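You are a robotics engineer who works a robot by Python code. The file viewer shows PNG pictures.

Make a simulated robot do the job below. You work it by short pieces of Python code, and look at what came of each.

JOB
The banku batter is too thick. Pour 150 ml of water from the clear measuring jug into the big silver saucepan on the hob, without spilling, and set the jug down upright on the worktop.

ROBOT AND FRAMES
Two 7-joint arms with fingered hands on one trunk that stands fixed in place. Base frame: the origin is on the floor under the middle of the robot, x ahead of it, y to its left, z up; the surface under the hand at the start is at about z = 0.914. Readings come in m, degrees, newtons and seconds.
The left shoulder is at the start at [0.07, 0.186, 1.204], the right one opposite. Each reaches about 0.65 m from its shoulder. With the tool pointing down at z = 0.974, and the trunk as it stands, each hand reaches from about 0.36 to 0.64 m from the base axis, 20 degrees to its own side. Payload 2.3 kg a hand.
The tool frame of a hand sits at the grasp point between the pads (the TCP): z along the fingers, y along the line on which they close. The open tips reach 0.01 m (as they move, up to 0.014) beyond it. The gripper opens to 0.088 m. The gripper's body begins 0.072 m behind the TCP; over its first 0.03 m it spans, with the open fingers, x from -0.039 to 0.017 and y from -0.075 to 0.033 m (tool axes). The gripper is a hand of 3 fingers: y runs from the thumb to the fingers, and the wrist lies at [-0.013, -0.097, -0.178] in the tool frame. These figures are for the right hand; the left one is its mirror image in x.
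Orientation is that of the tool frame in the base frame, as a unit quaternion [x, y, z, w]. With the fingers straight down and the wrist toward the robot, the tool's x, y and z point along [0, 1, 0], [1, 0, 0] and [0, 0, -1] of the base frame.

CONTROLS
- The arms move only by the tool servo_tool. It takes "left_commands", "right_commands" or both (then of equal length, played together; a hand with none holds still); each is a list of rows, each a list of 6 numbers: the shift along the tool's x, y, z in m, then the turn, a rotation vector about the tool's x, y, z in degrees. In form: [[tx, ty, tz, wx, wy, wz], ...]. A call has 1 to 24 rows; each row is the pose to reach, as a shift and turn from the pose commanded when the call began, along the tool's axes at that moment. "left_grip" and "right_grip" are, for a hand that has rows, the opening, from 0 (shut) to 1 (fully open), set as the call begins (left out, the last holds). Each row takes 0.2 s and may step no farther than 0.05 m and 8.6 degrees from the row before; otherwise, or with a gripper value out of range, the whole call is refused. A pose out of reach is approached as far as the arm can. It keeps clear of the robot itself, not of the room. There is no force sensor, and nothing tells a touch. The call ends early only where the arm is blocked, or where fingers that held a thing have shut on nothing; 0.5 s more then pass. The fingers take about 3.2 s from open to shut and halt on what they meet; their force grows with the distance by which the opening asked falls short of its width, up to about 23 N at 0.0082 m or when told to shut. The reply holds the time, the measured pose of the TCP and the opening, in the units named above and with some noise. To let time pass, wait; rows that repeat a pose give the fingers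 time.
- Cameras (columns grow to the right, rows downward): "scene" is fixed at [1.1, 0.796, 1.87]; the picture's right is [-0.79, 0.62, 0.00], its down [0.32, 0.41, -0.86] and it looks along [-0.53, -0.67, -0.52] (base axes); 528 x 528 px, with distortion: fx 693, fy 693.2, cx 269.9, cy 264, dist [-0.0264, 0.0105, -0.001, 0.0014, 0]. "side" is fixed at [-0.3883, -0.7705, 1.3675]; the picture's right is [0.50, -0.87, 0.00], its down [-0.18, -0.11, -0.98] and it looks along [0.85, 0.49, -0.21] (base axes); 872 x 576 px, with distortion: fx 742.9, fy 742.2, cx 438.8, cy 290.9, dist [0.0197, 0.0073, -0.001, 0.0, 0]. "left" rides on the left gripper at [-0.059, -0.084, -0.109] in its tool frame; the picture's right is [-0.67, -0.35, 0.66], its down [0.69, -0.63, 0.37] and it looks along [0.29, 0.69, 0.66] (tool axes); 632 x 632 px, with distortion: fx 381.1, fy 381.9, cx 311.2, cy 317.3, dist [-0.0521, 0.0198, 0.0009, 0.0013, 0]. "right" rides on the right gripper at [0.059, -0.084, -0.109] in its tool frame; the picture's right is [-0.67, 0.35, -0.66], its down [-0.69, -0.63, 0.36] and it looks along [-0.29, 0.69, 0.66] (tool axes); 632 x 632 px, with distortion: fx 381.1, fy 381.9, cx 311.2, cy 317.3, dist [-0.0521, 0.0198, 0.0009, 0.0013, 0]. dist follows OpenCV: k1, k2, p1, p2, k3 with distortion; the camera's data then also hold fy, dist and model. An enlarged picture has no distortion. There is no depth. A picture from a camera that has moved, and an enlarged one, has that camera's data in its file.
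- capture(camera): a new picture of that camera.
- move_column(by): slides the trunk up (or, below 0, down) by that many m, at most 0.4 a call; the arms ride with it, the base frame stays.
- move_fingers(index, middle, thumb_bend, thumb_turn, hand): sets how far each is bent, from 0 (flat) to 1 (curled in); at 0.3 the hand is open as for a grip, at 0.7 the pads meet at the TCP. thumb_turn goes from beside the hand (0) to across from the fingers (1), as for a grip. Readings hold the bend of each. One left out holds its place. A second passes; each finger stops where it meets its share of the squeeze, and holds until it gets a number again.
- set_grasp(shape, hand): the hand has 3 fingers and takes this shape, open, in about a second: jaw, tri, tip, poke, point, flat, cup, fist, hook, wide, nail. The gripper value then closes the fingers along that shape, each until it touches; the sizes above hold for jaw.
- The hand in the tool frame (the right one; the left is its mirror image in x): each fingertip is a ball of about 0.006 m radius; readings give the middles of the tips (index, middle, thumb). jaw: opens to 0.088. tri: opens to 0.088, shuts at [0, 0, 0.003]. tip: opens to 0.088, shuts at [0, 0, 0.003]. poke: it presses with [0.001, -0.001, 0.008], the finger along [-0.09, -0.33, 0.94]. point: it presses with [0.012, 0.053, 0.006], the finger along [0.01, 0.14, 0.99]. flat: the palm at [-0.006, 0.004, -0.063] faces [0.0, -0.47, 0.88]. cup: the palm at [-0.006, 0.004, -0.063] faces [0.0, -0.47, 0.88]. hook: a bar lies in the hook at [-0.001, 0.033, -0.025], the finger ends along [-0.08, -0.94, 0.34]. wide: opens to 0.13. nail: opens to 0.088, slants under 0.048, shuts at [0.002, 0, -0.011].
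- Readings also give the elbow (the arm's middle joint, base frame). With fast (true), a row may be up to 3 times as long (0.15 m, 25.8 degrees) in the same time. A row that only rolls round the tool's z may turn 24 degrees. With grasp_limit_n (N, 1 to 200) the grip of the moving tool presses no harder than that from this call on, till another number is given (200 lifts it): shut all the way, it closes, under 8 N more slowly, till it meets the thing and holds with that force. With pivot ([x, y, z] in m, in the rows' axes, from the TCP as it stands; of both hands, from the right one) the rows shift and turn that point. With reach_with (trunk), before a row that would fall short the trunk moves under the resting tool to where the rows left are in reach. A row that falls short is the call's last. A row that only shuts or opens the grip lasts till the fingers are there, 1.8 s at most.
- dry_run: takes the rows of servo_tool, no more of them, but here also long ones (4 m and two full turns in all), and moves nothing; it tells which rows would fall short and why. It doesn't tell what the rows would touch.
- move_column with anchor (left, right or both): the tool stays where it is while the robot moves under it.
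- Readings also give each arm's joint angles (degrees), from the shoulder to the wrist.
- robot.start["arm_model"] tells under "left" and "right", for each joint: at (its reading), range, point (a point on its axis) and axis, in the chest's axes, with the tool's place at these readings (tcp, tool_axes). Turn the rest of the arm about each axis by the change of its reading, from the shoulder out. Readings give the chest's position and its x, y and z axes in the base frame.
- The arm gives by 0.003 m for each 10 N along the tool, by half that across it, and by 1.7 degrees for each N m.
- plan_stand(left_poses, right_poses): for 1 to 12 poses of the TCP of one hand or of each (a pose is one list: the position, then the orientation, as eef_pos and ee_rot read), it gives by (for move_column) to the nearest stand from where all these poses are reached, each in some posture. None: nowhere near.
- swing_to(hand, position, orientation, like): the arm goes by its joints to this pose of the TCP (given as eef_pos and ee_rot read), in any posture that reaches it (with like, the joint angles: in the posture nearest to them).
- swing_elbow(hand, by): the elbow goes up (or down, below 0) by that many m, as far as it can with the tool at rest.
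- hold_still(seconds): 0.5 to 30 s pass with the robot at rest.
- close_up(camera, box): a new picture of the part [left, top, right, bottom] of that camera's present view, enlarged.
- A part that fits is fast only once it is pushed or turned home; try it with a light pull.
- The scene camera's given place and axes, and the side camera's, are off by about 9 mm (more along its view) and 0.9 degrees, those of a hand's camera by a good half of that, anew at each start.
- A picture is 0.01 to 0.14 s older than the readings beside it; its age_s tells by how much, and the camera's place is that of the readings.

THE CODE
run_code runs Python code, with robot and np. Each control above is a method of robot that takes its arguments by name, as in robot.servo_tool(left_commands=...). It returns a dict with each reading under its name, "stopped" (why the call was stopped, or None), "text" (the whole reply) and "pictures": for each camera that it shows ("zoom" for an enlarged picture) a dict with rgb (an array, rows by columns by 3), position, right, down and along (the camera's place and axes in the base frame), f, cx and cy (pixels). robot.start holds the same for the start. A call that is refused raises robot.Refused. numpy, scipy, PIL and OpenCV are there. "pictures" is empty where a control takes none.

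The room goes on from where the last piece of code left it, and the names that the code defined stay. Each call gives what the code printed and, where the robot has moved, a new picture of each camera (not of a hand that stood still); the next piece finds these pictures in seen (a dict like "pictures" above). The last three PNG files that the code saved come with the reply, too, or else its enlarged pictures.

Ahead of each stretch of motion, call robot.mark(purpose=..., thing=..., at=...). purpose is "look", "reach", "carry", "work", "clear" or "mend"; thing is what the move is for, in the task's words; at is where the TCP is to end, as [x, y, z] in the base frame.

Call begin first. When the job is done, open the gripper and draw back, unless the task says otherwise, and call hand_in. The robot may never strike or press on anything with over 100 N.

Request:
begin()

```text
The code runs in /workdir/runs/start0.
t: 0.0
left_eef_pos: [0.347, 0.2576, 1.283]
left_ee_rot: [0.707, 0.707, -0.001, 0.001]
left_gripper_width: 0.0875
left_shape: jaw
left_bend: [0.3, 0.3, 0.3, 0.97]
left_fingertips: [[-0.0051, 0.0488, 0.0018], [0.0096, 0.05, 0.0026], [-0.0003, -0.0501, 0.0012]]
left_joint angles: [150.8, 61.7, 83.3, 98.5, 103.3, 102.3, -142.3]
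left_elbow: [0.1319, 0.3749, 1.3145]
right_eef_pos: [0.2708, -0.3269, 1.3779]
right_ee_rot: [0.708, 0.707, 0.0, 0.0]
right_gripper_width: 0.0878
right_shape: jaw
right_bend: [0.3, 0.3, 0.3, 0.97]
right_fingertips: [[0.0049, 0.0493, 0.0021], [-0.0095, 0.0497, 0.0026], [-0.0005, -0.0503, 0.0007]]
right_joint angles: [169.9, -6.9, -79.6, 64.0, 49.5, -104.5, -58.4]
right_elbow: [0.1127, -0.1808, 1.4281]
trunk travel left (down, up): [-0.762, 0.078]
chest position: [0.003, -0.0004, 1.2044]
chest axes: [[1.0, 0.0002, -0.0027], [-0.0002, 1.0, -0.0007], [0.0027, 0.0007, 1.0]]
at 0 s; pictures: scene, right, left, side
```

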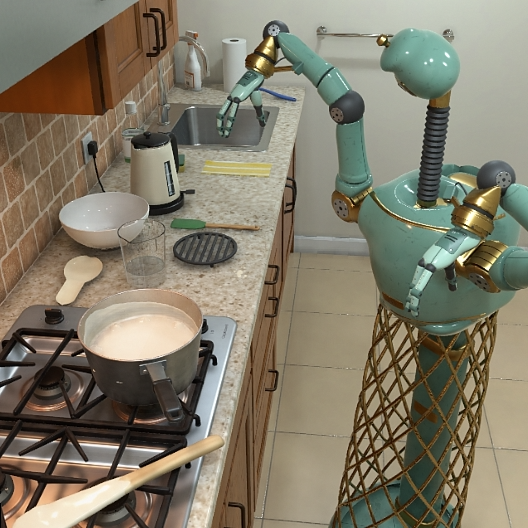

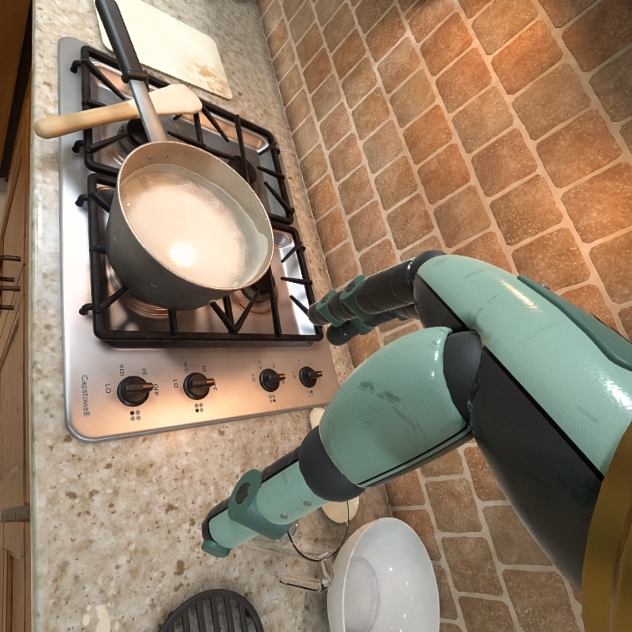

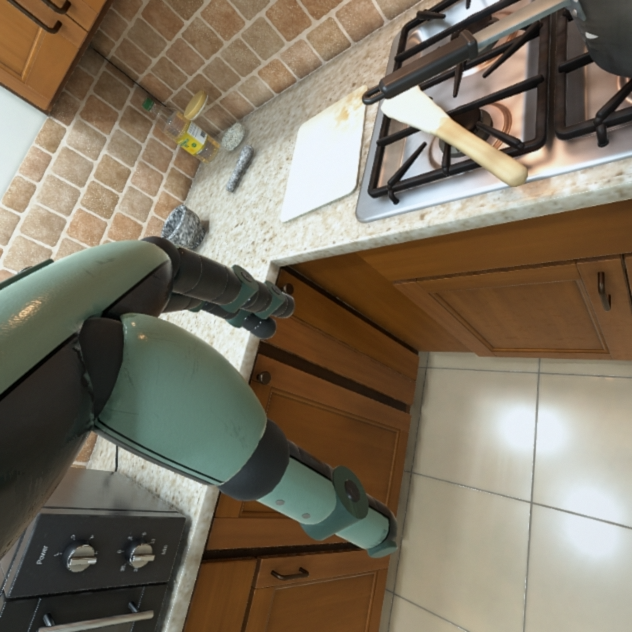

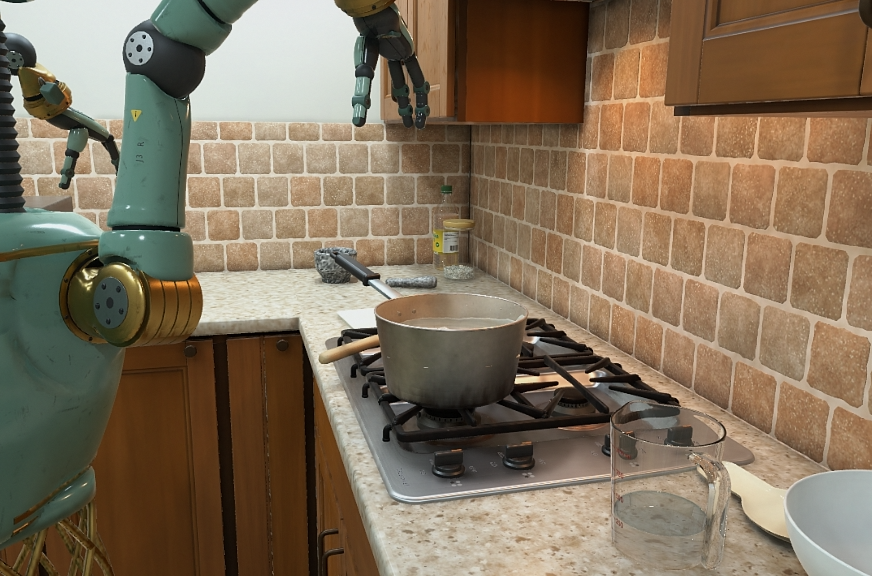

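```python
import json
print({k:v for k,v in robot.start.items() if k not in('pictures','text')})
from PIL import Image
def sv(p,n):
    Image.fromarray(np.asarray(p['rgb']).astype('uint8')).save(n)
P0=robot.start['pictures']
for k,p in P0.items(): print(k,{a:b for a,b in p.items() if a!='rgb'})
z1=robot.close_up(camera='side',box=[580,386,770,576])['pictures']['zoom']
z2=robot.close_up(camera='scene',box=[95,200,195,300])['pictures']['zoom']
z3=robot.close_up(camera='right',box=[220,450,390,620])['pictures']['zoom']
print({a:b for a,b in z1.items() if a!='rgb'},z1['rgb'].shape)
```

```text
{'stopped': None, 't': 0.0, 'left_eef_pos': [0.347, 0.2576, 1.283], 'left_ee_rot': [0.707, 0.707, -0.001, 0.001], 'left_gripper_width': 0.0875, 'left_shape': 'jaw', 'left_bend': [0.3, 0.3, 0.3, 0.97], 'left_fingertips': [[-0.0051, 0.0488, 0.0018], [0.0096, 0.05, 0.0026], [-0.0003, -0.0501, 0.0012]], 'left_joint angles': [150.8, 61.7, 83.3, 98.5, 103.3, 102.3, -142.3], 'left_elbow': [0.1319, 0.3749, 1.3145], 'right_eef_pos': [0.2708, -0.3269, 1.3779], 'right_ee_rot': [0.708, 0.707, 0.0, 0.0], 'right_gripper_width': 0.0878, 'right_shape': 'jaw', 'right_bend': [0.3, 0.3, 0.3, 0.97], 'right_fingertips': [[0.0049, 0.0493, 0.0021], [-0.0095, 0.0497, 0.0026], [-0.0005, -0.0503, 0.0007]], 'right_joint angles': [169.9, -6.9, -79.6, 64.0, 49.5, -104.5, -58.4], 'right_elbow': [0.1127, -0.1808, 1.4281], 'trunk travel left (down, up)': [-0.762, 0.078], 'chest position': [0.003, -0.0004, 1.2044], 'chest axes': [[1.0, 0.0002, -0.0027], [-0.0002, 1.0, -0.0007], [0.0027, 0.0007, 1.0]], 'arm_model': {'left': {'at': [150.78, 61.66, 83.29, 98.49, 103.3, 102.31, -142.35], 'range': [[-66.0, 170.0], [-23.0, 147.0], [-147.0, 147.0], [2.0, 144.0], [-164.0, 164.0], [-115.0, 115.0], [-172.0, 172.0]], 'point': [[0.0668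, 0.1314, 0.0], [0.0668, 0.1851, 0.0], [0.0826, 0.2455, 0.0285], [0.1317, 0.3756, 0.1114], [0.1716, 0.3537, 0.1663], [0.2416, 0.268, 0.258], [0.2749, 0.2681, 0.2142]], 'axis': [[0.0, -1.0, -0.0007], [-0.8741, -0.0003, 0.4858], [-0.2306, -0.8799, -0.4155], [0.8181, 0.0558, -0.5723], [-0.487, 0.5966, -0.638], [0.4858, 0.792, 0.3698], [-0.6053, -0.0004, 0.796]], 'slides': [False, False, False, False, False, False, False], 'tcp': [0.3392, 0.2554, 0.0806], 'tool_axes': [[-0.0006, 1.0, 0.0], [1.0, 0.0006, 0.0044], [0.0044, 0.0, -1.0]]}, 'right': {'at': [169.92, -6.92, -79.64, 63.98, 49.51, -104.48, -58.41], 'range': [[-66.0, 170.0], [-23.0, 147.0], [-147.0, 147.0], [2.0, 144.0], [-164.0, 164.0], [-115.0, 115.0], [-172.0, 172.0]], 'point': [[0.0668, -0.133, -0.0002], [0.0668, -0.1867, -0.0002], [0.0785, -0.1785, 0.0669], [0.1105, -0.1818, 0.2255], [0.1291, -0.2252, 0.279], [0.1654, -0.3437, 0.3516], [0.1987, -0.3437, 0.3078]], 'axis': [[0.0, -1.0, -0.0007], [0.985, 0.0001, -0.1724], [0.1711, 0.1199, 0.9779], [0.9652, 0.1787, -0.1908], [0.2526, -0.825, 0.5055], [-0.6777, -0.5237, -0.5161], [0.6054, 0.0009, -0.7959]], 'slides': [False, False, False, False, False, False, False], 'tcp': [0.2631, -0.3308, 0.1742], 'tool_axes': [[-0.0004, 1.0, 0.0008], [1.0, 0.0004, 0.0045], [0.0045, 0.0008, -1.0]]}}}
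scene {'position': array([1.1  , 0.796, 1.87 ]), 'right': array([-0.7858,  0.6184,  0.    ]), 'down': array([ 0.3195,  0.406 , -0.8562]), 'along': array([-0.5295, -0.6728, -0.5167]), 'f': 693.0, 'cx': 269.9, 'cy': 264.0, 'fy': 693.2, 'dist': array([-0.0264,  0.0105, -0.001 ,  0.0014,  0.    ]), 'model': 'radial', 'age_s': 0.105}
right {'position': array([ 0.1863, -0.2708,  1.4877]), 'right': array([ 0.3487, -0.6693,  0.6561]), 'down': array([-0.6289, -0.6862, -0.3657]), 'along': array([ 0.695 , -0.2851, -0.6601]), 'f': 381.1, 'cx': 311.2, 'cy': 317.3, 'fy': 381.9, 'dist': array([-0.0521,  0.0198,  0.0009,  0.0013,  0.    ]), 'model': 'radial', 'age_s': 0.107}
left {'position': array([0.2617, 0.1977, 1.3909]), 'right': array([-0.3478, -0.6716, -0.6542]), 'down': array([-0.6319,  0.6834, -0.3656]), 'along': array([ 0.6926,  0.2862, -0.662 ]), 'f': 381.1, 'cx': 311.2, 'cy': 317.3, 'fy': 381.9, 'dist': array([-0.0521,  0.0198,  0.0009,  0.0013,  0.    ]), 'model': 'radial', 'age_s': 0.088}
side {'position': array([-0.3883, -0.7705,  1.3675]), 'right': array([ 0.4983, -0.867 ,  0.    ]), 'down': array([-0.1842, -0.1059, -0.9772]), 'along': array([ 0.8472,  0.4869, -0.2124]), 'f': 742.9, 'cx': 438.8, 'cy': 290.9, 'fy': 742.2, 'dist': array([ 0.0197,  0.0073, -0.001 ,  0.    ,  0.    ]), 'model': 'radial', 'age_s': 0.1}
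{'position': array([-0.3883, -0.7705,  1.3675]), 'right': array([ 0.4983, -0.867 ,  0.    ]), 'down': array([-0.1842, -0.1059, -0.9772]), 'along': array([ 0.8472,  0.4869, -0.2124]), 'f': 2259.7, 'cx': -279.7, 'cy': -288.9, 'age_s': 0.1} (577, 872, 3)
at 0 s; pictures: 002_zoom.png, 003_zoom.png, 004_zoom.png
```

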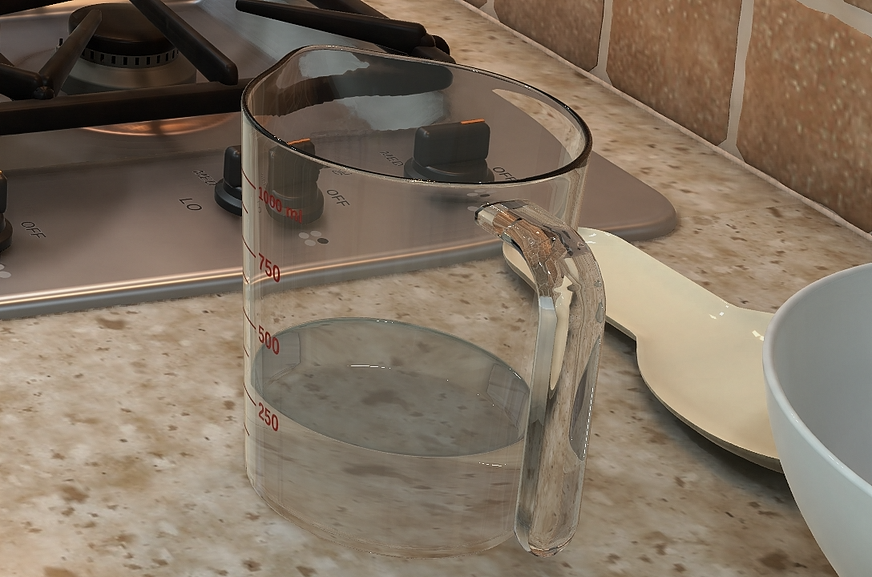

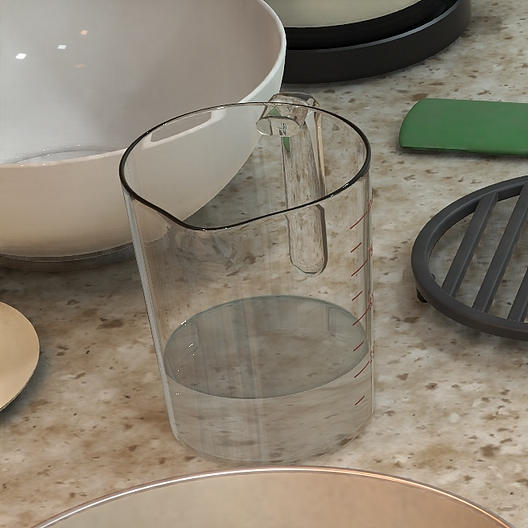

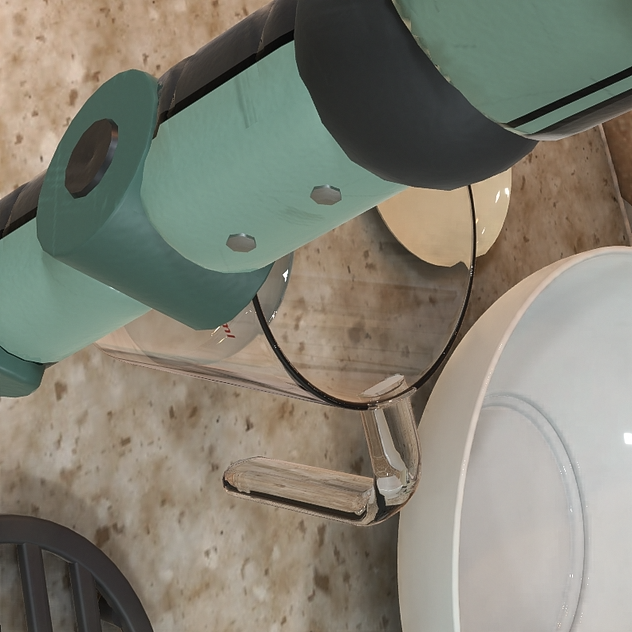

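```python
import cv2
from scipy.spatial.transform import Rotation as Rot
from scipy.optimize import least_squares
def camK(p):
    return np.array([[p['f'],0,p['cx']],[0,p.get('fy',p['f']),p['cy']],[0,0,1.]]), np.array(p.get('dist',np.zeros(5)),float)
def camR(p): return np.array([p['right'],p['down'],p['along']],float)
def ray(p,uv):
    K,d=camK(p)
    n=cv2.undistortPoints(np.array([[uv]],float),K,d)[0,0]
    v=camR(p).T@np.array([n[0],n[1],1]); return np.array(p['position'],float),v/np.linalg.norm(v)
def proj(p,X):
    K,d=camK(p); X=np.atleast_2d(X)
    Xc=(X-p['position'])@camR(p).T
    return cv2.projectPoints(Xc.astype(float),np.zeros(3),np.zeros(3),K,d)[0][:,0]
def onz(p,uv,z):
    o,v=ray(p,uv); return o+v*(z-o[2])/v[2]
def tri(*obs):
    A=np.zeros((3,3));b=np.zeros(3);rs=[]
    for p,uv in obs:
        o,v=ray(p,uv);M=np.eye(3)-np.outer(v,v);A+=M;b+=M@o;rs.append((o,M))
    X=np.linalg.solve(A,b)
    return X,[round(float(np.linalg.norm(M@(X-o))),4) for o,M in rs]
np.set_printoptions(precision=4,suppress=True)
print('handle bottom',tri((z1,(545,552)),(z2,(309,272)),(z3,(226,480))))
print('handle root',tri((z1,(492,217)),(z2,(277,124)),(z3,(385,392))))
print('spout',tri((z1,(303,47)),(z2,(195,228))))
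sv(z1,'z1.png');sv(z2,'z2.png');sv(z3,'z3.png')
z4=robot.close_up(camera='side',box=[310,230,560,440])['pictures']['zoom']
z5=robot.close_up(camera='scene',box=[60,270,230,440])['pictures']['zoom']
z6=robot.close_up(camera='right',box=[80,110,300,330])['pictures']['zoom']
sv(z4,'z4.png');sv(z5,'z5.png');sv(z6,'z6.png')
```

```text
handle bottom (array([ 0.3294, -0.6777,  0.9298]), [0.0083, 0.0125, 0.0143])
handle root (array([ 0.3546, -0.6509,  1.0357]), [0.0084, 0.011, 0.0114])
spout (array([ 0.4612, -0.5506,  1.0493]), [0.0027, 0.0027])
at 0 s; pictures: z4.png, z5.png, z6.png
```

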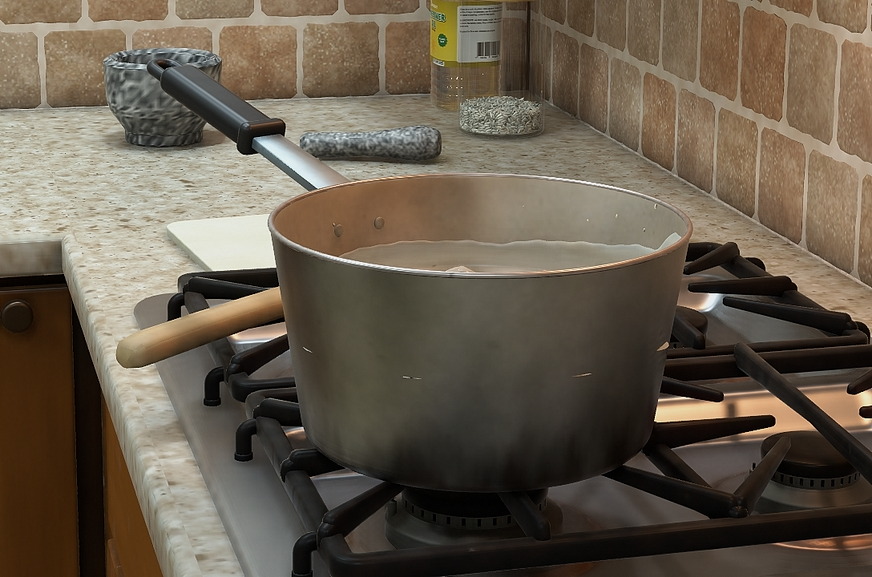

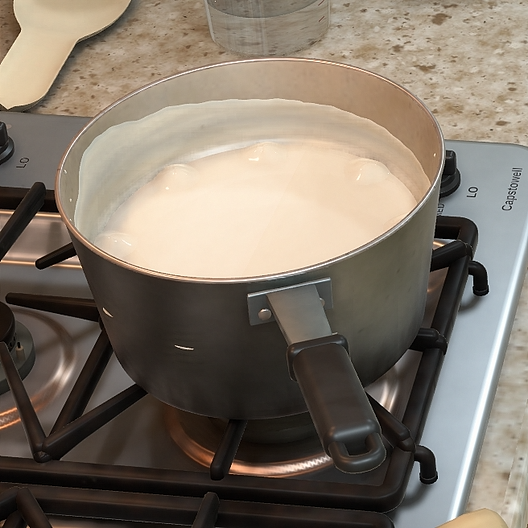

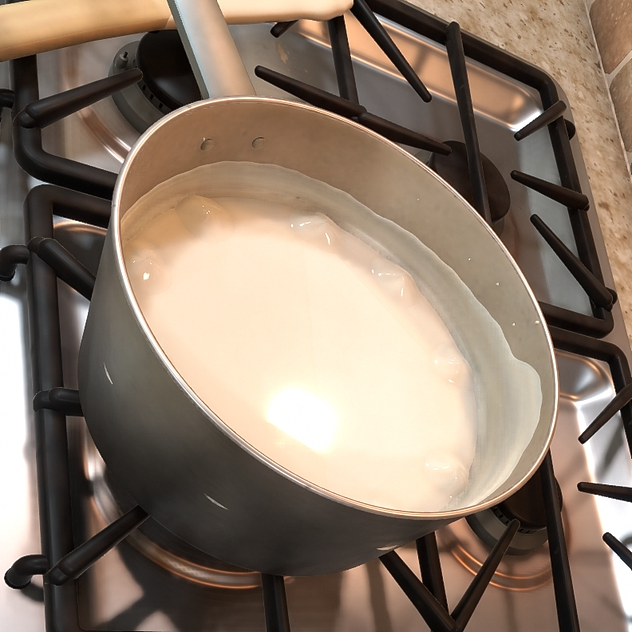

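```python
S=robot.start
def tips(S,h):
    R=Rot.from_quat(S[h+'_ee_rot']);return np.array(S[h+'_eef_pos'])+R.apply(np.array(S[h+'_fingertips']))
from PIL import ImageDraw
def ov(p,pts,n,r=3,col=(255,0,0),lines=None):
    im=Image.fromarray(np.asarray(p['rgb']).astype('uint8'));d=ImageDraw.Draw(im)
    if pts is not None:
      for i,(u,v) in enumerate(proj(p,pts)):
        d.ellipse([u-r,v-r,u+r,v+r],outline=col)
    for L in (lines or []):
        d.line([tuple(q) for q in proj(p,L)],fill=(0,255,0))
    im.save(n)
for c in('scene','side'):
    for h in ('right','left'): print(c,h,proj(P0[c],tips(S,h)))
a1=robot.close_up(camera='side',box=[330,55,450,135])['pictures']['zoom']
a2=robot.close_up(camera='scene',box=[200,65,288,153])['pictures']['zoom']
a3=robot.close_up(camera='scene',box=[390,240,478,328])['pictures']['zoom']
ov(a1,tips(S,'right'),'a1.png');ov(a2,tips(S,'right'),'a2.png');ov(a3,tips(S,'left'),'a3.png')
print(proj(a1,tips(S,'right')),proj(a2,tips(S,'right')),proj(a3,tips(S,'left')),a1['f'],a2['f'],a3['f'])
```

```text
scene right [[231.6414 127.4626]
 [227.4507 125.8339]
 [268.2765 116.088 ]]
scene left [[414.2228 302.8037]
 [421.0822 307.9176]
 [458.8907 281.9051]]
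side right [[406.1957 121.4954]
 [417.5715 121.9083]
 [356.3022 119.0576]]
side left [[125.1914 184.3956]
 [119.7288 184.5248]
 [ 65.0179 187.9021]]
[[552.9809 478.9898]
 [635.22   481.9353]
 [192.4145 461.7227]] [[190.1662 374.8003]
 [165.0823 365.0257]
 [409.2277 306.8912]] [[145.1106 376.0684]
 [186.2408 406.7186]
 [412.8253 251.1953]] 5379.2 4140.7 4144.6
at 0 s; pictures: a1.png, a2.png, a3.png
```

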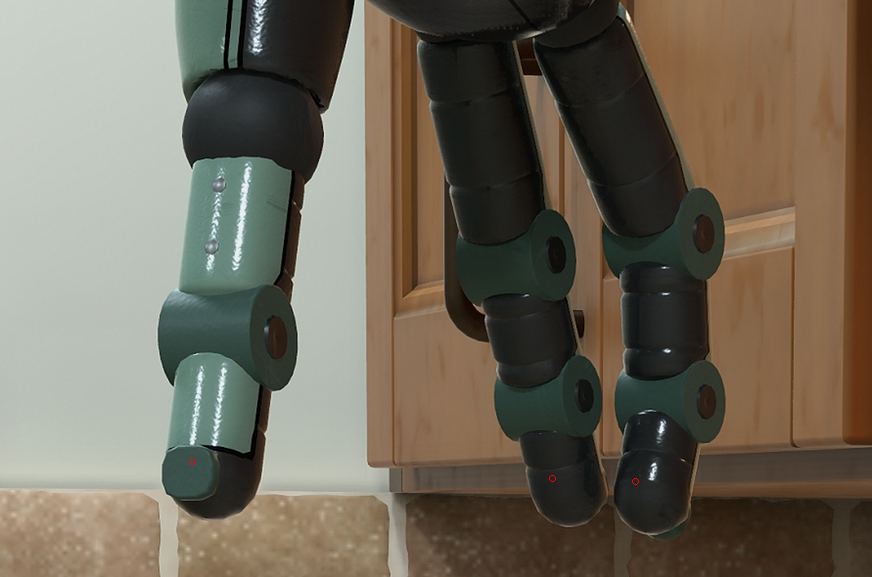

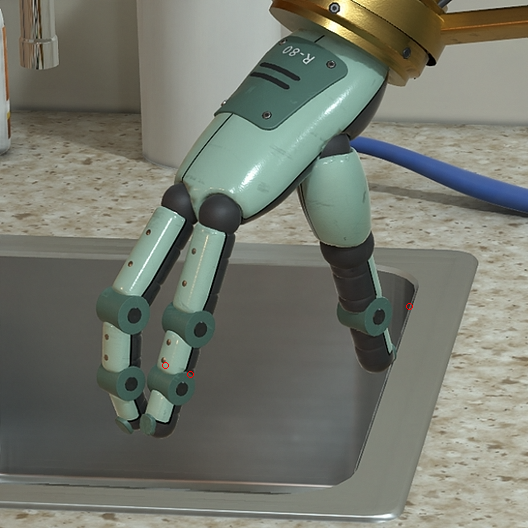

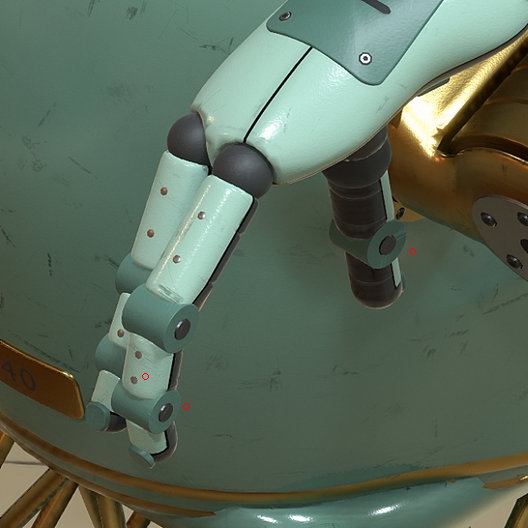

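```python
a4=robot.close_up(camera='side',box=[20,110,165,206])['pictures']['zoom']
a5=robot.close_up(camera='right',box=[140,270,440,570])['pictures']['zoom']
a6=robot.close_up(camera='left',box=[180,270,480,570])['pictures']['zoom']
ov(a4,tips(S,'left'),'a4.png');ov(a5,tips(S,'right'),'a5.png');ov(a6,tips(S,'left'),'a6.png')
print(proj(a4,tips(S,'left')),proj(a5,tips(S,'right')),proj(a6,tips(S,'left')),a4['f'],a5['f'],a6['f'])
```

```text
[[627.6689 445.2515]
 [595.2369 446.1393]
 [271.2122 467.5904]] [[394.6161  64.4583]
 [433.5256 106.6802]
 [204.1136 499.7808]] [[226.439   68.4866]
 [187.0769 109.691 ]
 [408.7823 502.238 ]] 4466.0 783.4 784.0
at 0 s; pictures: a4.png, a5.png, a6.png
```

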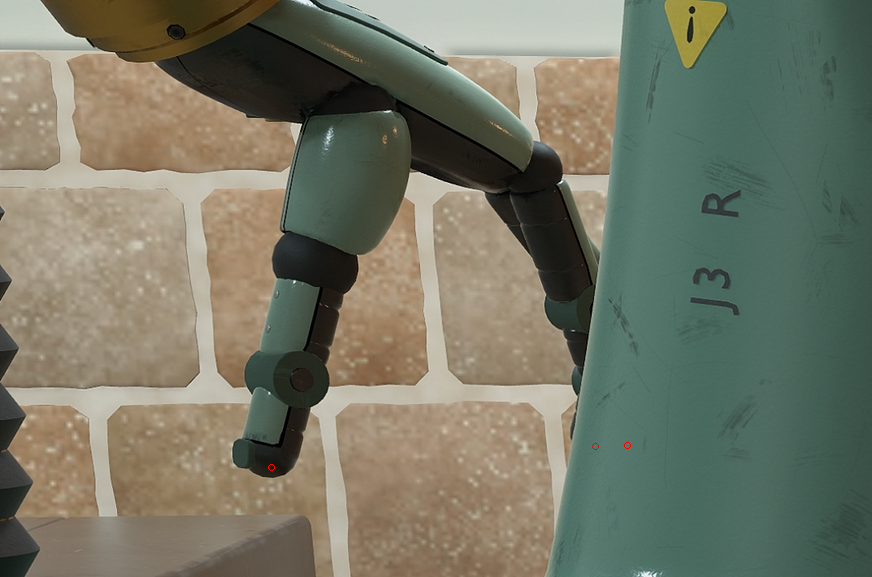

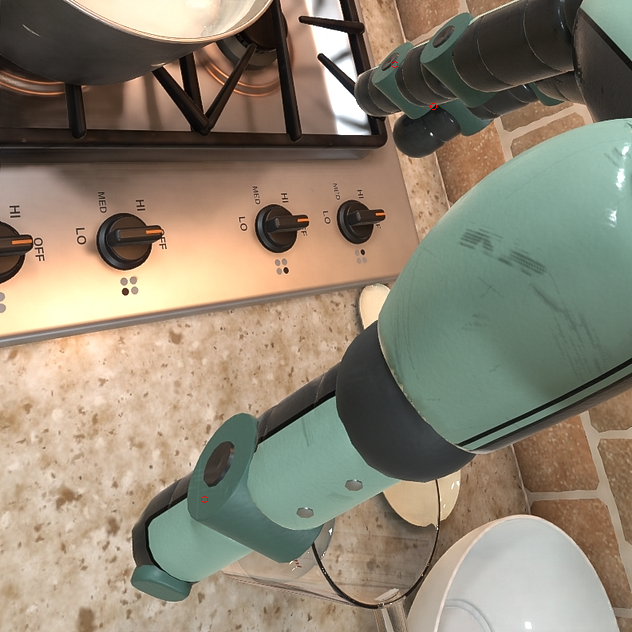

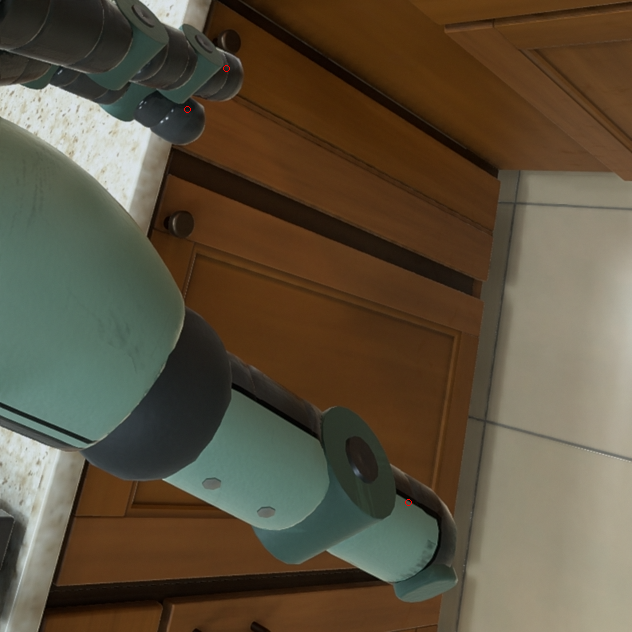

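```python
b1=robot.close_up(camera='side',box=[370,390,590,530])['pictures']['zoom']
b2=robot.close_up(camera='scene',box=[160,290,260,390])['pictures']['zoom']
b3=robot.close_up(camera='right',box=[55,285,225,455])['pictures']['zoom']
sv(b1,'b1.png');sv(b2,'b2.png');sv(b3,'b3.png')
```

```text
at 0 s; pictures: b1.png, b2.png, b3.png
```

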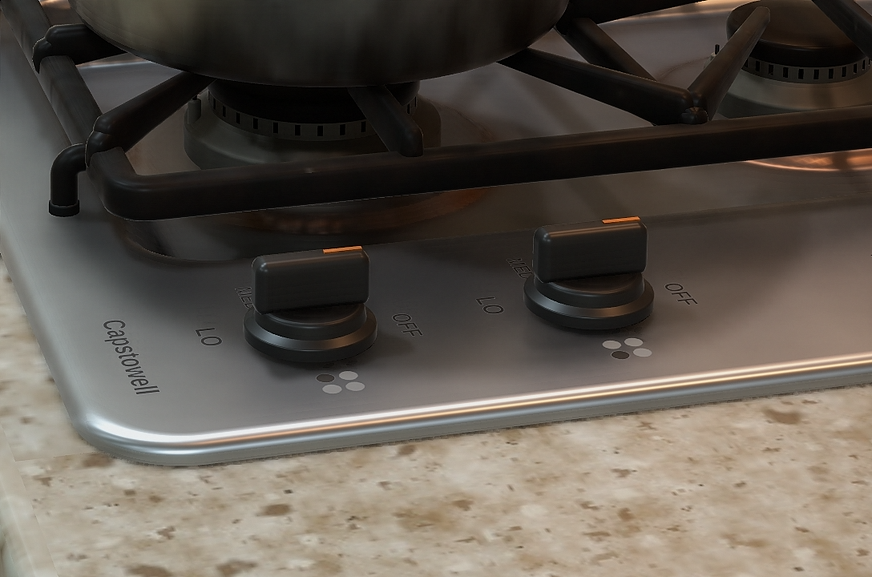

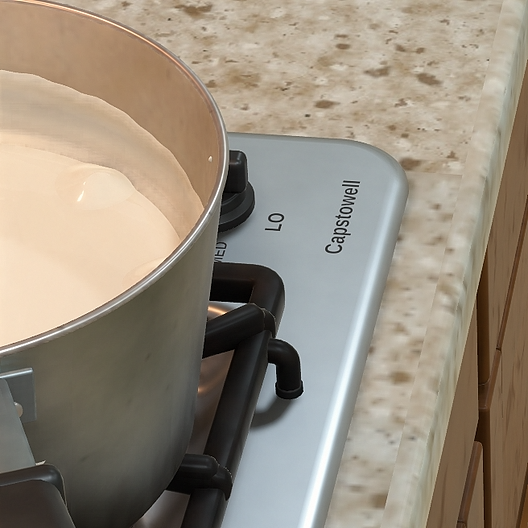

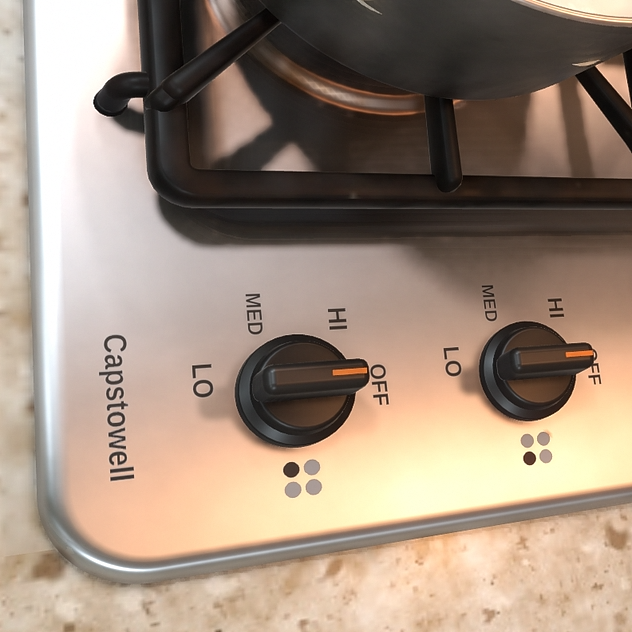

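```python
CAMS=['scene','side','right','left']
OFF={c:np.zeros(6) for c in CAMS}
def cor(p,c,off=None):
    o=OFF[c] if off is None else off
    R=camR(p); q=dict(p)
    q['position']=np.array(p['position'])+R.T@o[:3]
    R2=Rot.from_rotvec(o[3:]).as_matrix().T@R
    q['right'],q['down'],q['along']=R2
    return q
tr,tl=tips(S,'right'),tips(S,'left')
known=[(a1,'side',tr[0],(567,489)),(a1,'side',tr[1],(654,496)),(a1,'side',tr[2],(221,477)),(a4,'side',tl[2],(272,453)),
(a2,'scene',tr[0],(161,421)),(a2,'scene',tr[1],(134,412)),(a2,'scene',tr[2],(375,355)),
(a3,'scene',tl[0],(111,410)),(a3,'scene',tl[1],(155,441)),(a3,'scene',tl[2],(375,285)),
(a5,'right',tr[0],(378,92)),(a5,'right',tr[1],(416,134)),(a5,'right',tr[2],(174,540)),
(a6,'left',tl[0],(220,76)),(a6,'left',tl[1],(182,120)),(a6,'left',tl[2],(415,537))]
common=[[(b1,'side',(211,341)),(b2,'scene',(275,217)),(b3,'right',(202,390))],
[(b1,'side',(114,325)),(b2,'scene',(335,248)),(b3,'right',(115,343))],
[(b1,'side',(147,392)),(b2,'scene',(351,181)),(b3,'right',(122,479))],
[(b1,'side',(325,377)),(b3,'right',(291,469))],
[(b1,'side',(620,354)),(b3,'right',(529,458))],
[(z4,'side',(337,230)),(z6,'right',(207,144))],
[(z4,'side',(379,223)),(z6,'right',(258,143))],
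]
panrim=[(z4,'side',[(269,222),(300,248),(380,268),(480,274),(580,270),(660,253),(691,228),(650,198),(570,180),(480,174),(380,178),(305,193)]),
(z5,'scene',[(57,190),(75,235),(130,267),(220,280),(300,270),(380,238),(430,192),(442,150),(420,103),(360,69),(280,58),(190,70),(120,100),(75,141)]),
(z6,'right',[(115,210),(135,148),(180,110),(240,98),(330,114),(420,166),(500,250),(547,335),(556,400),(540,460),(490,503),(420,516),(330,495),(240,440),(160,350),(125,280)])]
jugrim=[(z1,'side',[(245,110),(275,139),(340,167),(420,182),(490,185),(550,176),(585,156),(588,133),(560,104),(510,80),(450,64)]),
(z2,'scene',[(122,170),(135,143),(170,120),(220,106),(270,103),(330,114),(360,133),(368,155),(355,179),(320,200),(280,212),(130,192)]),
(z3,'right',[(256,300),(275,348),(305,385),(345,405),(390,400),(430,373),(460,322),(473,260),(472,200)])]
def circres(obs,c,offs):
    out=[]
    for p,cam,uvs in obs:
        q=cor(p,cam,offs[cam])
        th=np.linspace(0,2*np.pi,721);X=np.c_[c[0]+c[3]*np.cos(th),c[1]+c[3]*np.sin(th),np.full_like(th,c[2])]
        U=proj(q,X);dist=np.linalg.norm(c[:3]-q['position'])
        for uv in uvs:
            i=np.argmin(np.linalg.norm(U[:-1]-uv,axis=1));t=U[i+1]-U[i-1 if i else -2];t/=np.linalg.norm(t);d=np.array(uv)-U[i]
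            out.append((d[0]*t[1]-d[1]*t[0])*dist/q['f'])
    return np.array(out)
def res(x,show=False):
    offs={c:x[6*i:6*i+6] for i,c in enumerate(CAMS)};r=[]
    for c in CAMS:
        s=1 if c in('scene','side') else .55
        r+=list(offs[c][:3]/(np.array([.005,.005,.009])*s))+list(offs[c][3:]/(np.radians(.55)*s))
    for p,c,X,uv in known:
        q=cor(p,c,offs[c]);e=(proj(q,X)[0]-uv)*np.linalg.norm(X-q['position'])/q['f'];r+=list(e/.0012)
        if show: print('k',c,e)
    for j,obs in enumerate(common):
        X=x[32+3*j:35+3*j]
        for p,c,uv in obs:
            q=cor(p,c,offs[c]);e=(proj(q,X)[0]-uv)*np.linalg.norm(X-q['position'])/q['f'];r+=list(e/.0005)
            if show: print(j,c,X,e)
    e1=circres(panrim,x[24:28],offs);e2=circres(jugrim,x[28:32],offs)
    if show: print(e1,e2)
    r+=list(e1/.001)+list(e2/.001)
    return np.array(r)
x0=np.r_[np.zeros(24),.45,-.3,1.08,.1,.4,-.6,1.05,.055,np.concatenate([tri(*[(p,uv) for p,c,uv in o])[0] for o in common])]
sol=least_squares(res,x0,x_scale=.01,diff_step=None)
res(sol.x,True);x=sol.x
for i,c in enumerate(CAMS): OFF[c]=x[6*i:6*i+6].copy();print(c,x[6*i:6*i+3],np.degrees(x[6*i+3:6*i+6]))
print('pan',x[24:28],'jug',x[28:32],sol.cost)
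```

```text
k side [0.0007 0.0005]
k side [-0.      0.0001]
k side [-0.0013 -0.0005]
k side [-0.0006 -0.0002]
k scene [-0.0007  0.0002]
k scene [ 0.     -0.0001]
k scene [ 0.0004 -0.0007]
k scene [0.0001 0.0002]
k scene [-0.0007 -0.    ]
k scene [0.0001 0.0001]
k right [-0.0001 -0.0001]
k right [ 0.0001 -0.0002]
k right [ 0.0007 -0.0007]
k left [0.0006 0.0002]
k left [ 0.     -0.0003]
k left [-0.0005 -0.0002]
0 side [ 0.395  -0.2993  0.9243] [0.0001 0.0001]
0 scene [ 0.395  -0.2993  0.9243] [ 0.0004 -0.    ]
0 right [ 0.395  -0.2993  0.9243] [ 0.0003 -0.0002]
1 side [ 0.3886 -0.2646  0.9244] [-0.0002 -0.0002]
1 scene [ 0.3886 -0.2646  0.9244] [-0.0006  0.0001]
1 right [ 0.3886 -0.2646  0.9244] [-0.0003  0.0003]
2 side [ 0.3534 -0.3005  0.9244] [0.0002 0.0001]
2 scene [ 0.3534 -0.3005  0.9244] [ 0.0002 -0.0001]
2 right [ 0.3534 -0.3005  0.9244] [-0.     -0.0001]
3 side [ 0.3918 -0.3444  0.9246] [-0.  0.]
3 right [ 0.3918 -0.3444  0.9246] [0. 0.]
4 side [ 0.4568 -0.4203  0.9247] [-0.0001  0.    ]
4 right [ 0.4568 -0.4203  0.9247] [0.0001 0.    ]
5 side [ 0.635  -0.1062  1.0657] [ 0.0005 -0.0002]
5 right [ 0.635  -0.1062  1.0657] [-0.0004 -0.    ]
6 side [ 0.6653 -0.117   1.065 ] [-0.0002  0.0001]
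6 right [ 0.6653 -0.117   1.065 ] [0.0001 0.    ]
[-0.0003 -0.0001 -0.0005  0.0003 -0.     -0.0001 -0.0009  0.0002 -0.0003
 -0.0001 -0.0004 -0.0005  0.0005 -0.001  -0.0001  0.0004  0.0005  0.0002
 -0.0001  0.0004  0.0004 -0.0001 -0.0002 -0.0003  0.0001  0.001  -0.0002
 -0.0005 -0.0007 -0.0001 -0.0003  0.0009  0.0019  0.      0.     -0.0006
 -0.0001 -0.0003 -0.0001  0.0004  0.0011  0.0002] [-0.0004  0.0001 -0.0001  0.0002 -0.     -0.0002 -0.0003  0.      0.0002
 -0.0001 -0.0003  0.0009  0.0003 -0.0004 -0.0005 -0.0003  0.0002  0.0005
  0.0002 -0.0002  0.0001  0.0002 -0.0003  0.0003 -0.0004 -0.0005 -0.0001
  0.0009  0.0001 -0.0002 -0.0001 -0.0006]
scene [-0.0008 -0.0013 -0.0081] [0.4984 0.4281 0.3035]
side [-0.0028 -0.0035  0.003 ] [-0.0278  0.1394 -0.6441]
right [ 0.003  -0.0046 -0.0014] [ 0.5193  0.3024 -0.2722]
left [ 0.0004 -0.0018  0.0051] [0.0667 0.0521 0.0393]
pan [ 0.6116 -0.2179  1.0918  0.12  ] jug [ 0.3919 -0.607   1.0614  0.0587] 21.09713415602038
at 0 s; pictures: none, as the robot has not moved
```

```python
def topv(q,z,x0,x1,y0,y1,s=1000):
    xs=np.arange(x1,x0,-1/s);ys=np.arange(y1,y0,-1/s)
    X,Y=np.meshgrid(xs,ys,indexing='ij');U=proj(q,np.c_[X.ravel(),Y.ravel(),np.full(X.size,z)]).reshape(*X.shape,2).astype('float32')
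    im=cv2.remap(np.asarray(q['rgb']).astype('uint8'),U[...,0],U[...,1],cv2.INTER_LINEAR)
    im=Image.fromarray(im);d=ImageDraw.Draw(im)
    for xx in np.arange(np.ceil(x0*10)/10,x1,.1):
        for yy in np.arange(np.ceil(y0*10)/10,y1,.1):
            u,v=(y1-yy)*s,(x1-xx)*s;d.line([u-4,v,u+4,v],fill=(255,0,0));d.line([u,v-4,u,v+4],fill=(255,0,0));d.text((u+3,v+2),'%.1f,%.1f'%(xx,yy),fill=(0,0,255))
    return im
c1=robot.close_up(camera='scene',box=[40,150,290,400])['pictures']['zoom']
c2=robot.close_up(camera='right',box=[100,270,462,632])['pictures']['zoom']
c3=robot.close_up(camera='side',box=[440,290,872,576])['pictures']['zoom']
for p,c in((c1,'scene'),(c2,'right'),(c3,'side')):
    topv(cor(p,c),.914,0,.8,-1.0,-.2).save('top_%s.png'%c)
```

```text
at 0 s; pictures: top_scene.png, top_right.png, top_side.png
```

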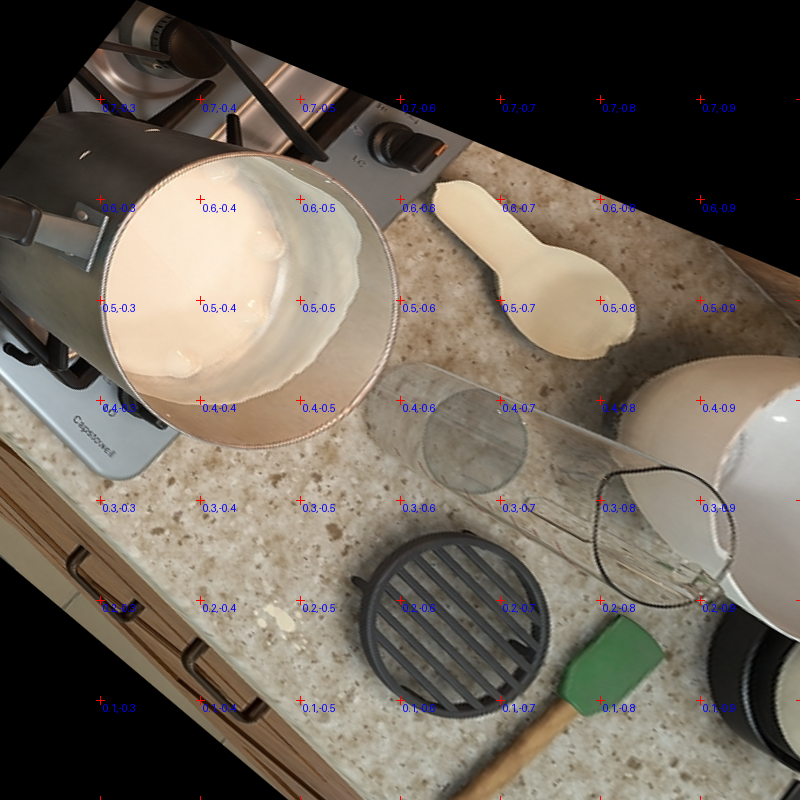

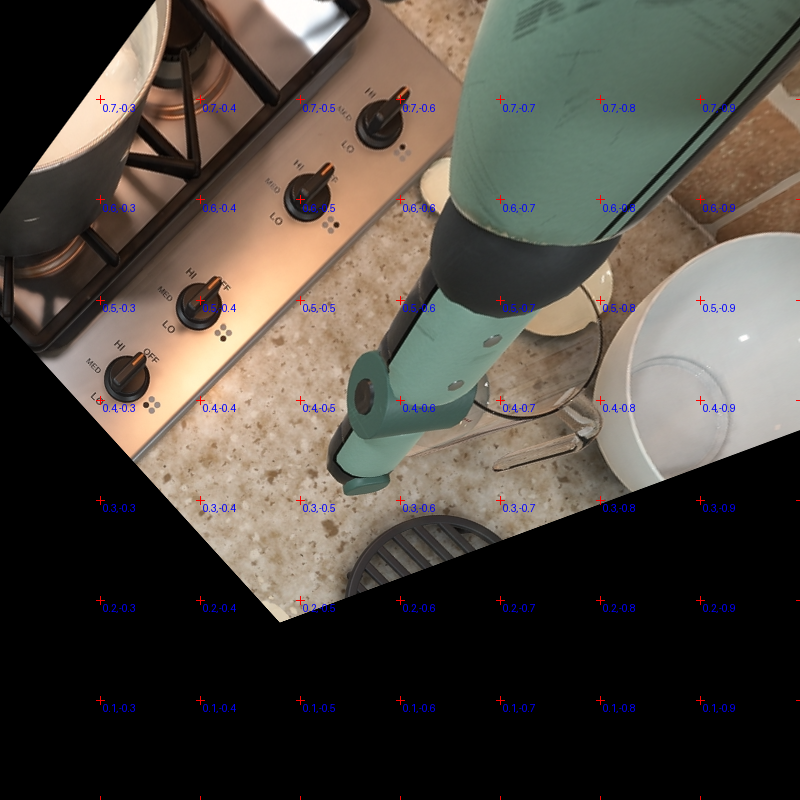

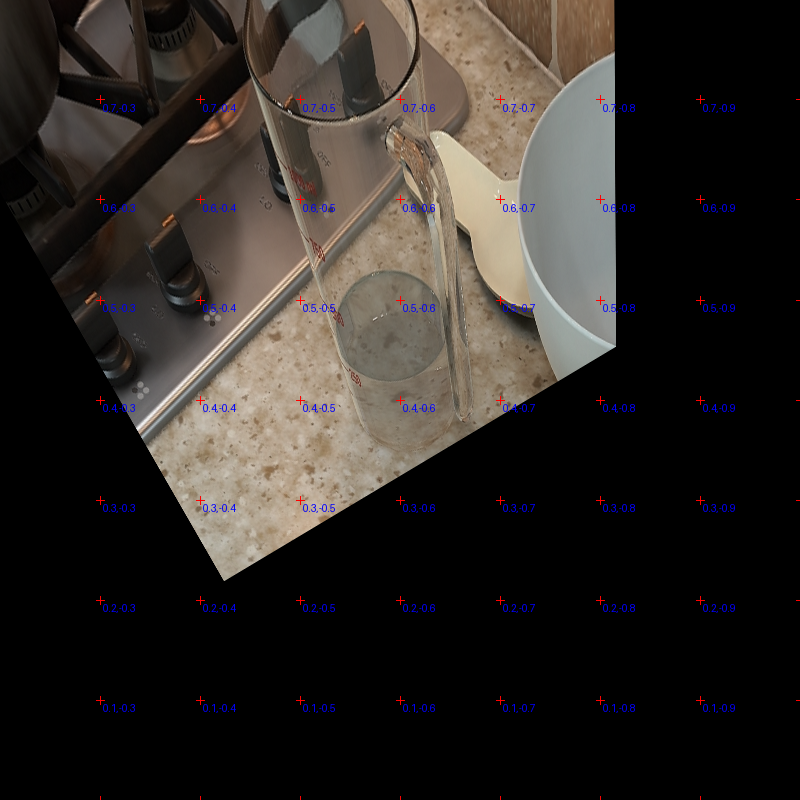

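```python
def cu(c,box):
    return cor(robot.close_up(camera=c,box=[int(round(b)) for b in box])['pictures']['zoom'],c)
j1=cu('side',[598,390,743,486]);j2=cu('side',[598,480,743,576]);j3=cu('scene',[99,210,187,298])
sv(j1,'j1.png');sv(j2,'j2.png')
Image.fromarray(j3['rgb'].astype('uint8')).resize((1056,1056),Image.LANCZOS).save('j3.png')
```

```text
at 0 s; pictures: j1.png, j2.png, j3.png
```

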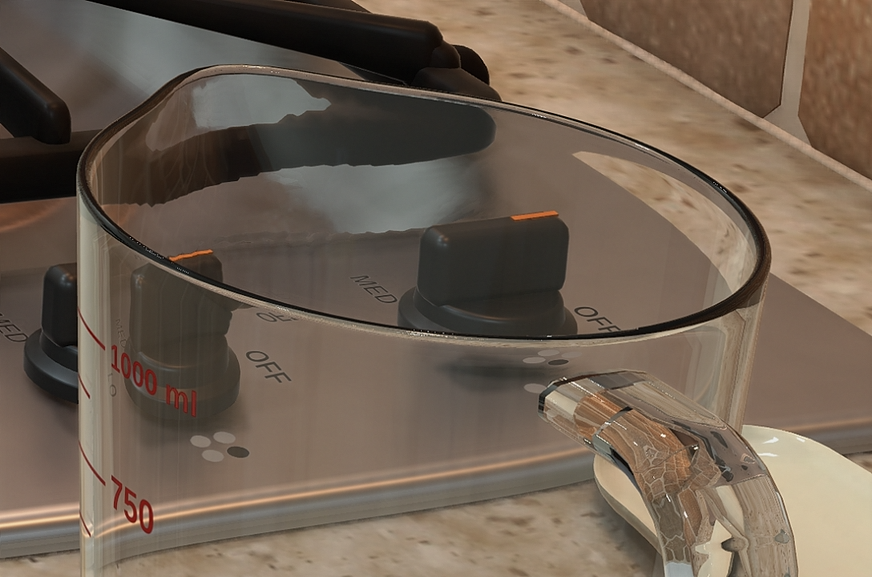

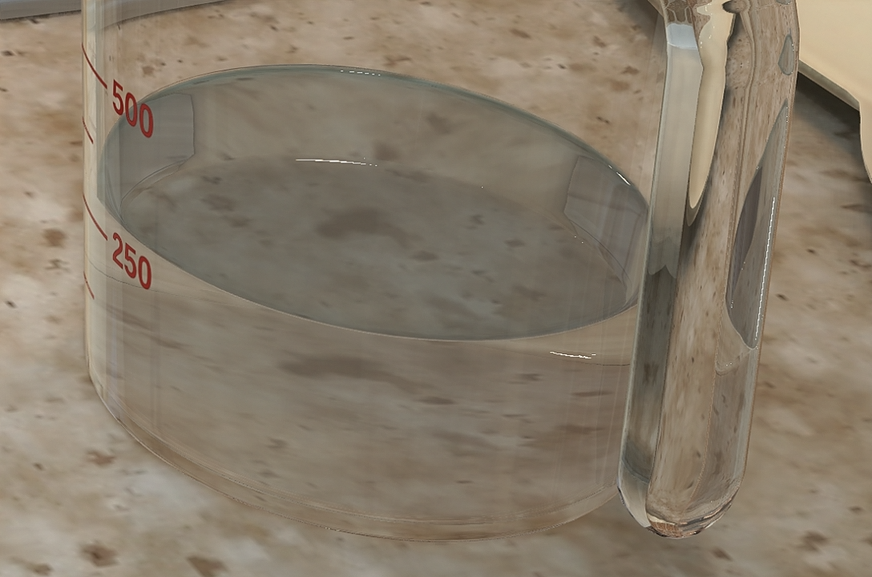

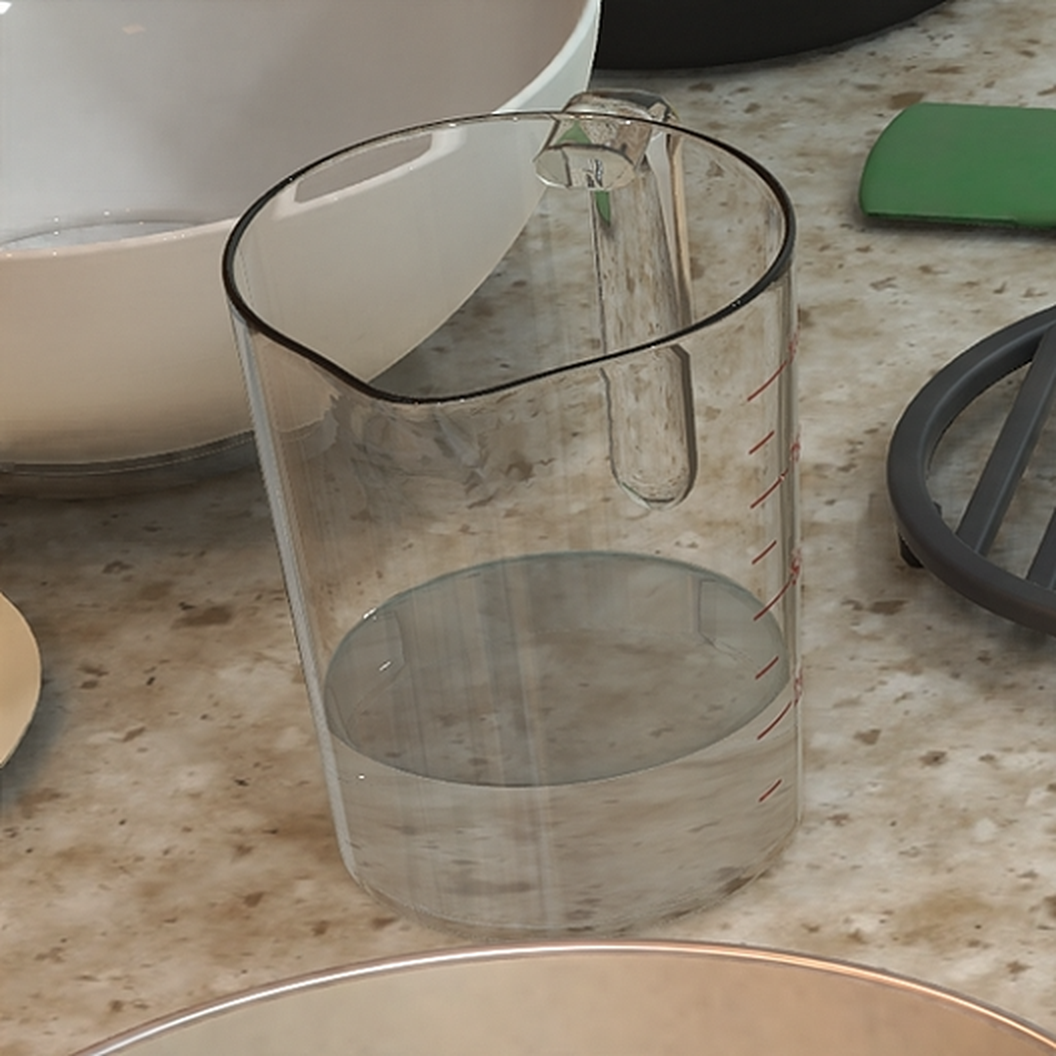

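```python
j4=cu('right',[240,510,345,615]);sv(j4,'j4.png')
j5=cu('side',[560,440,705,536]);sv(j5,'j5.png')
```

```text
at 0 s; pictures: j4.png, j5.png
```

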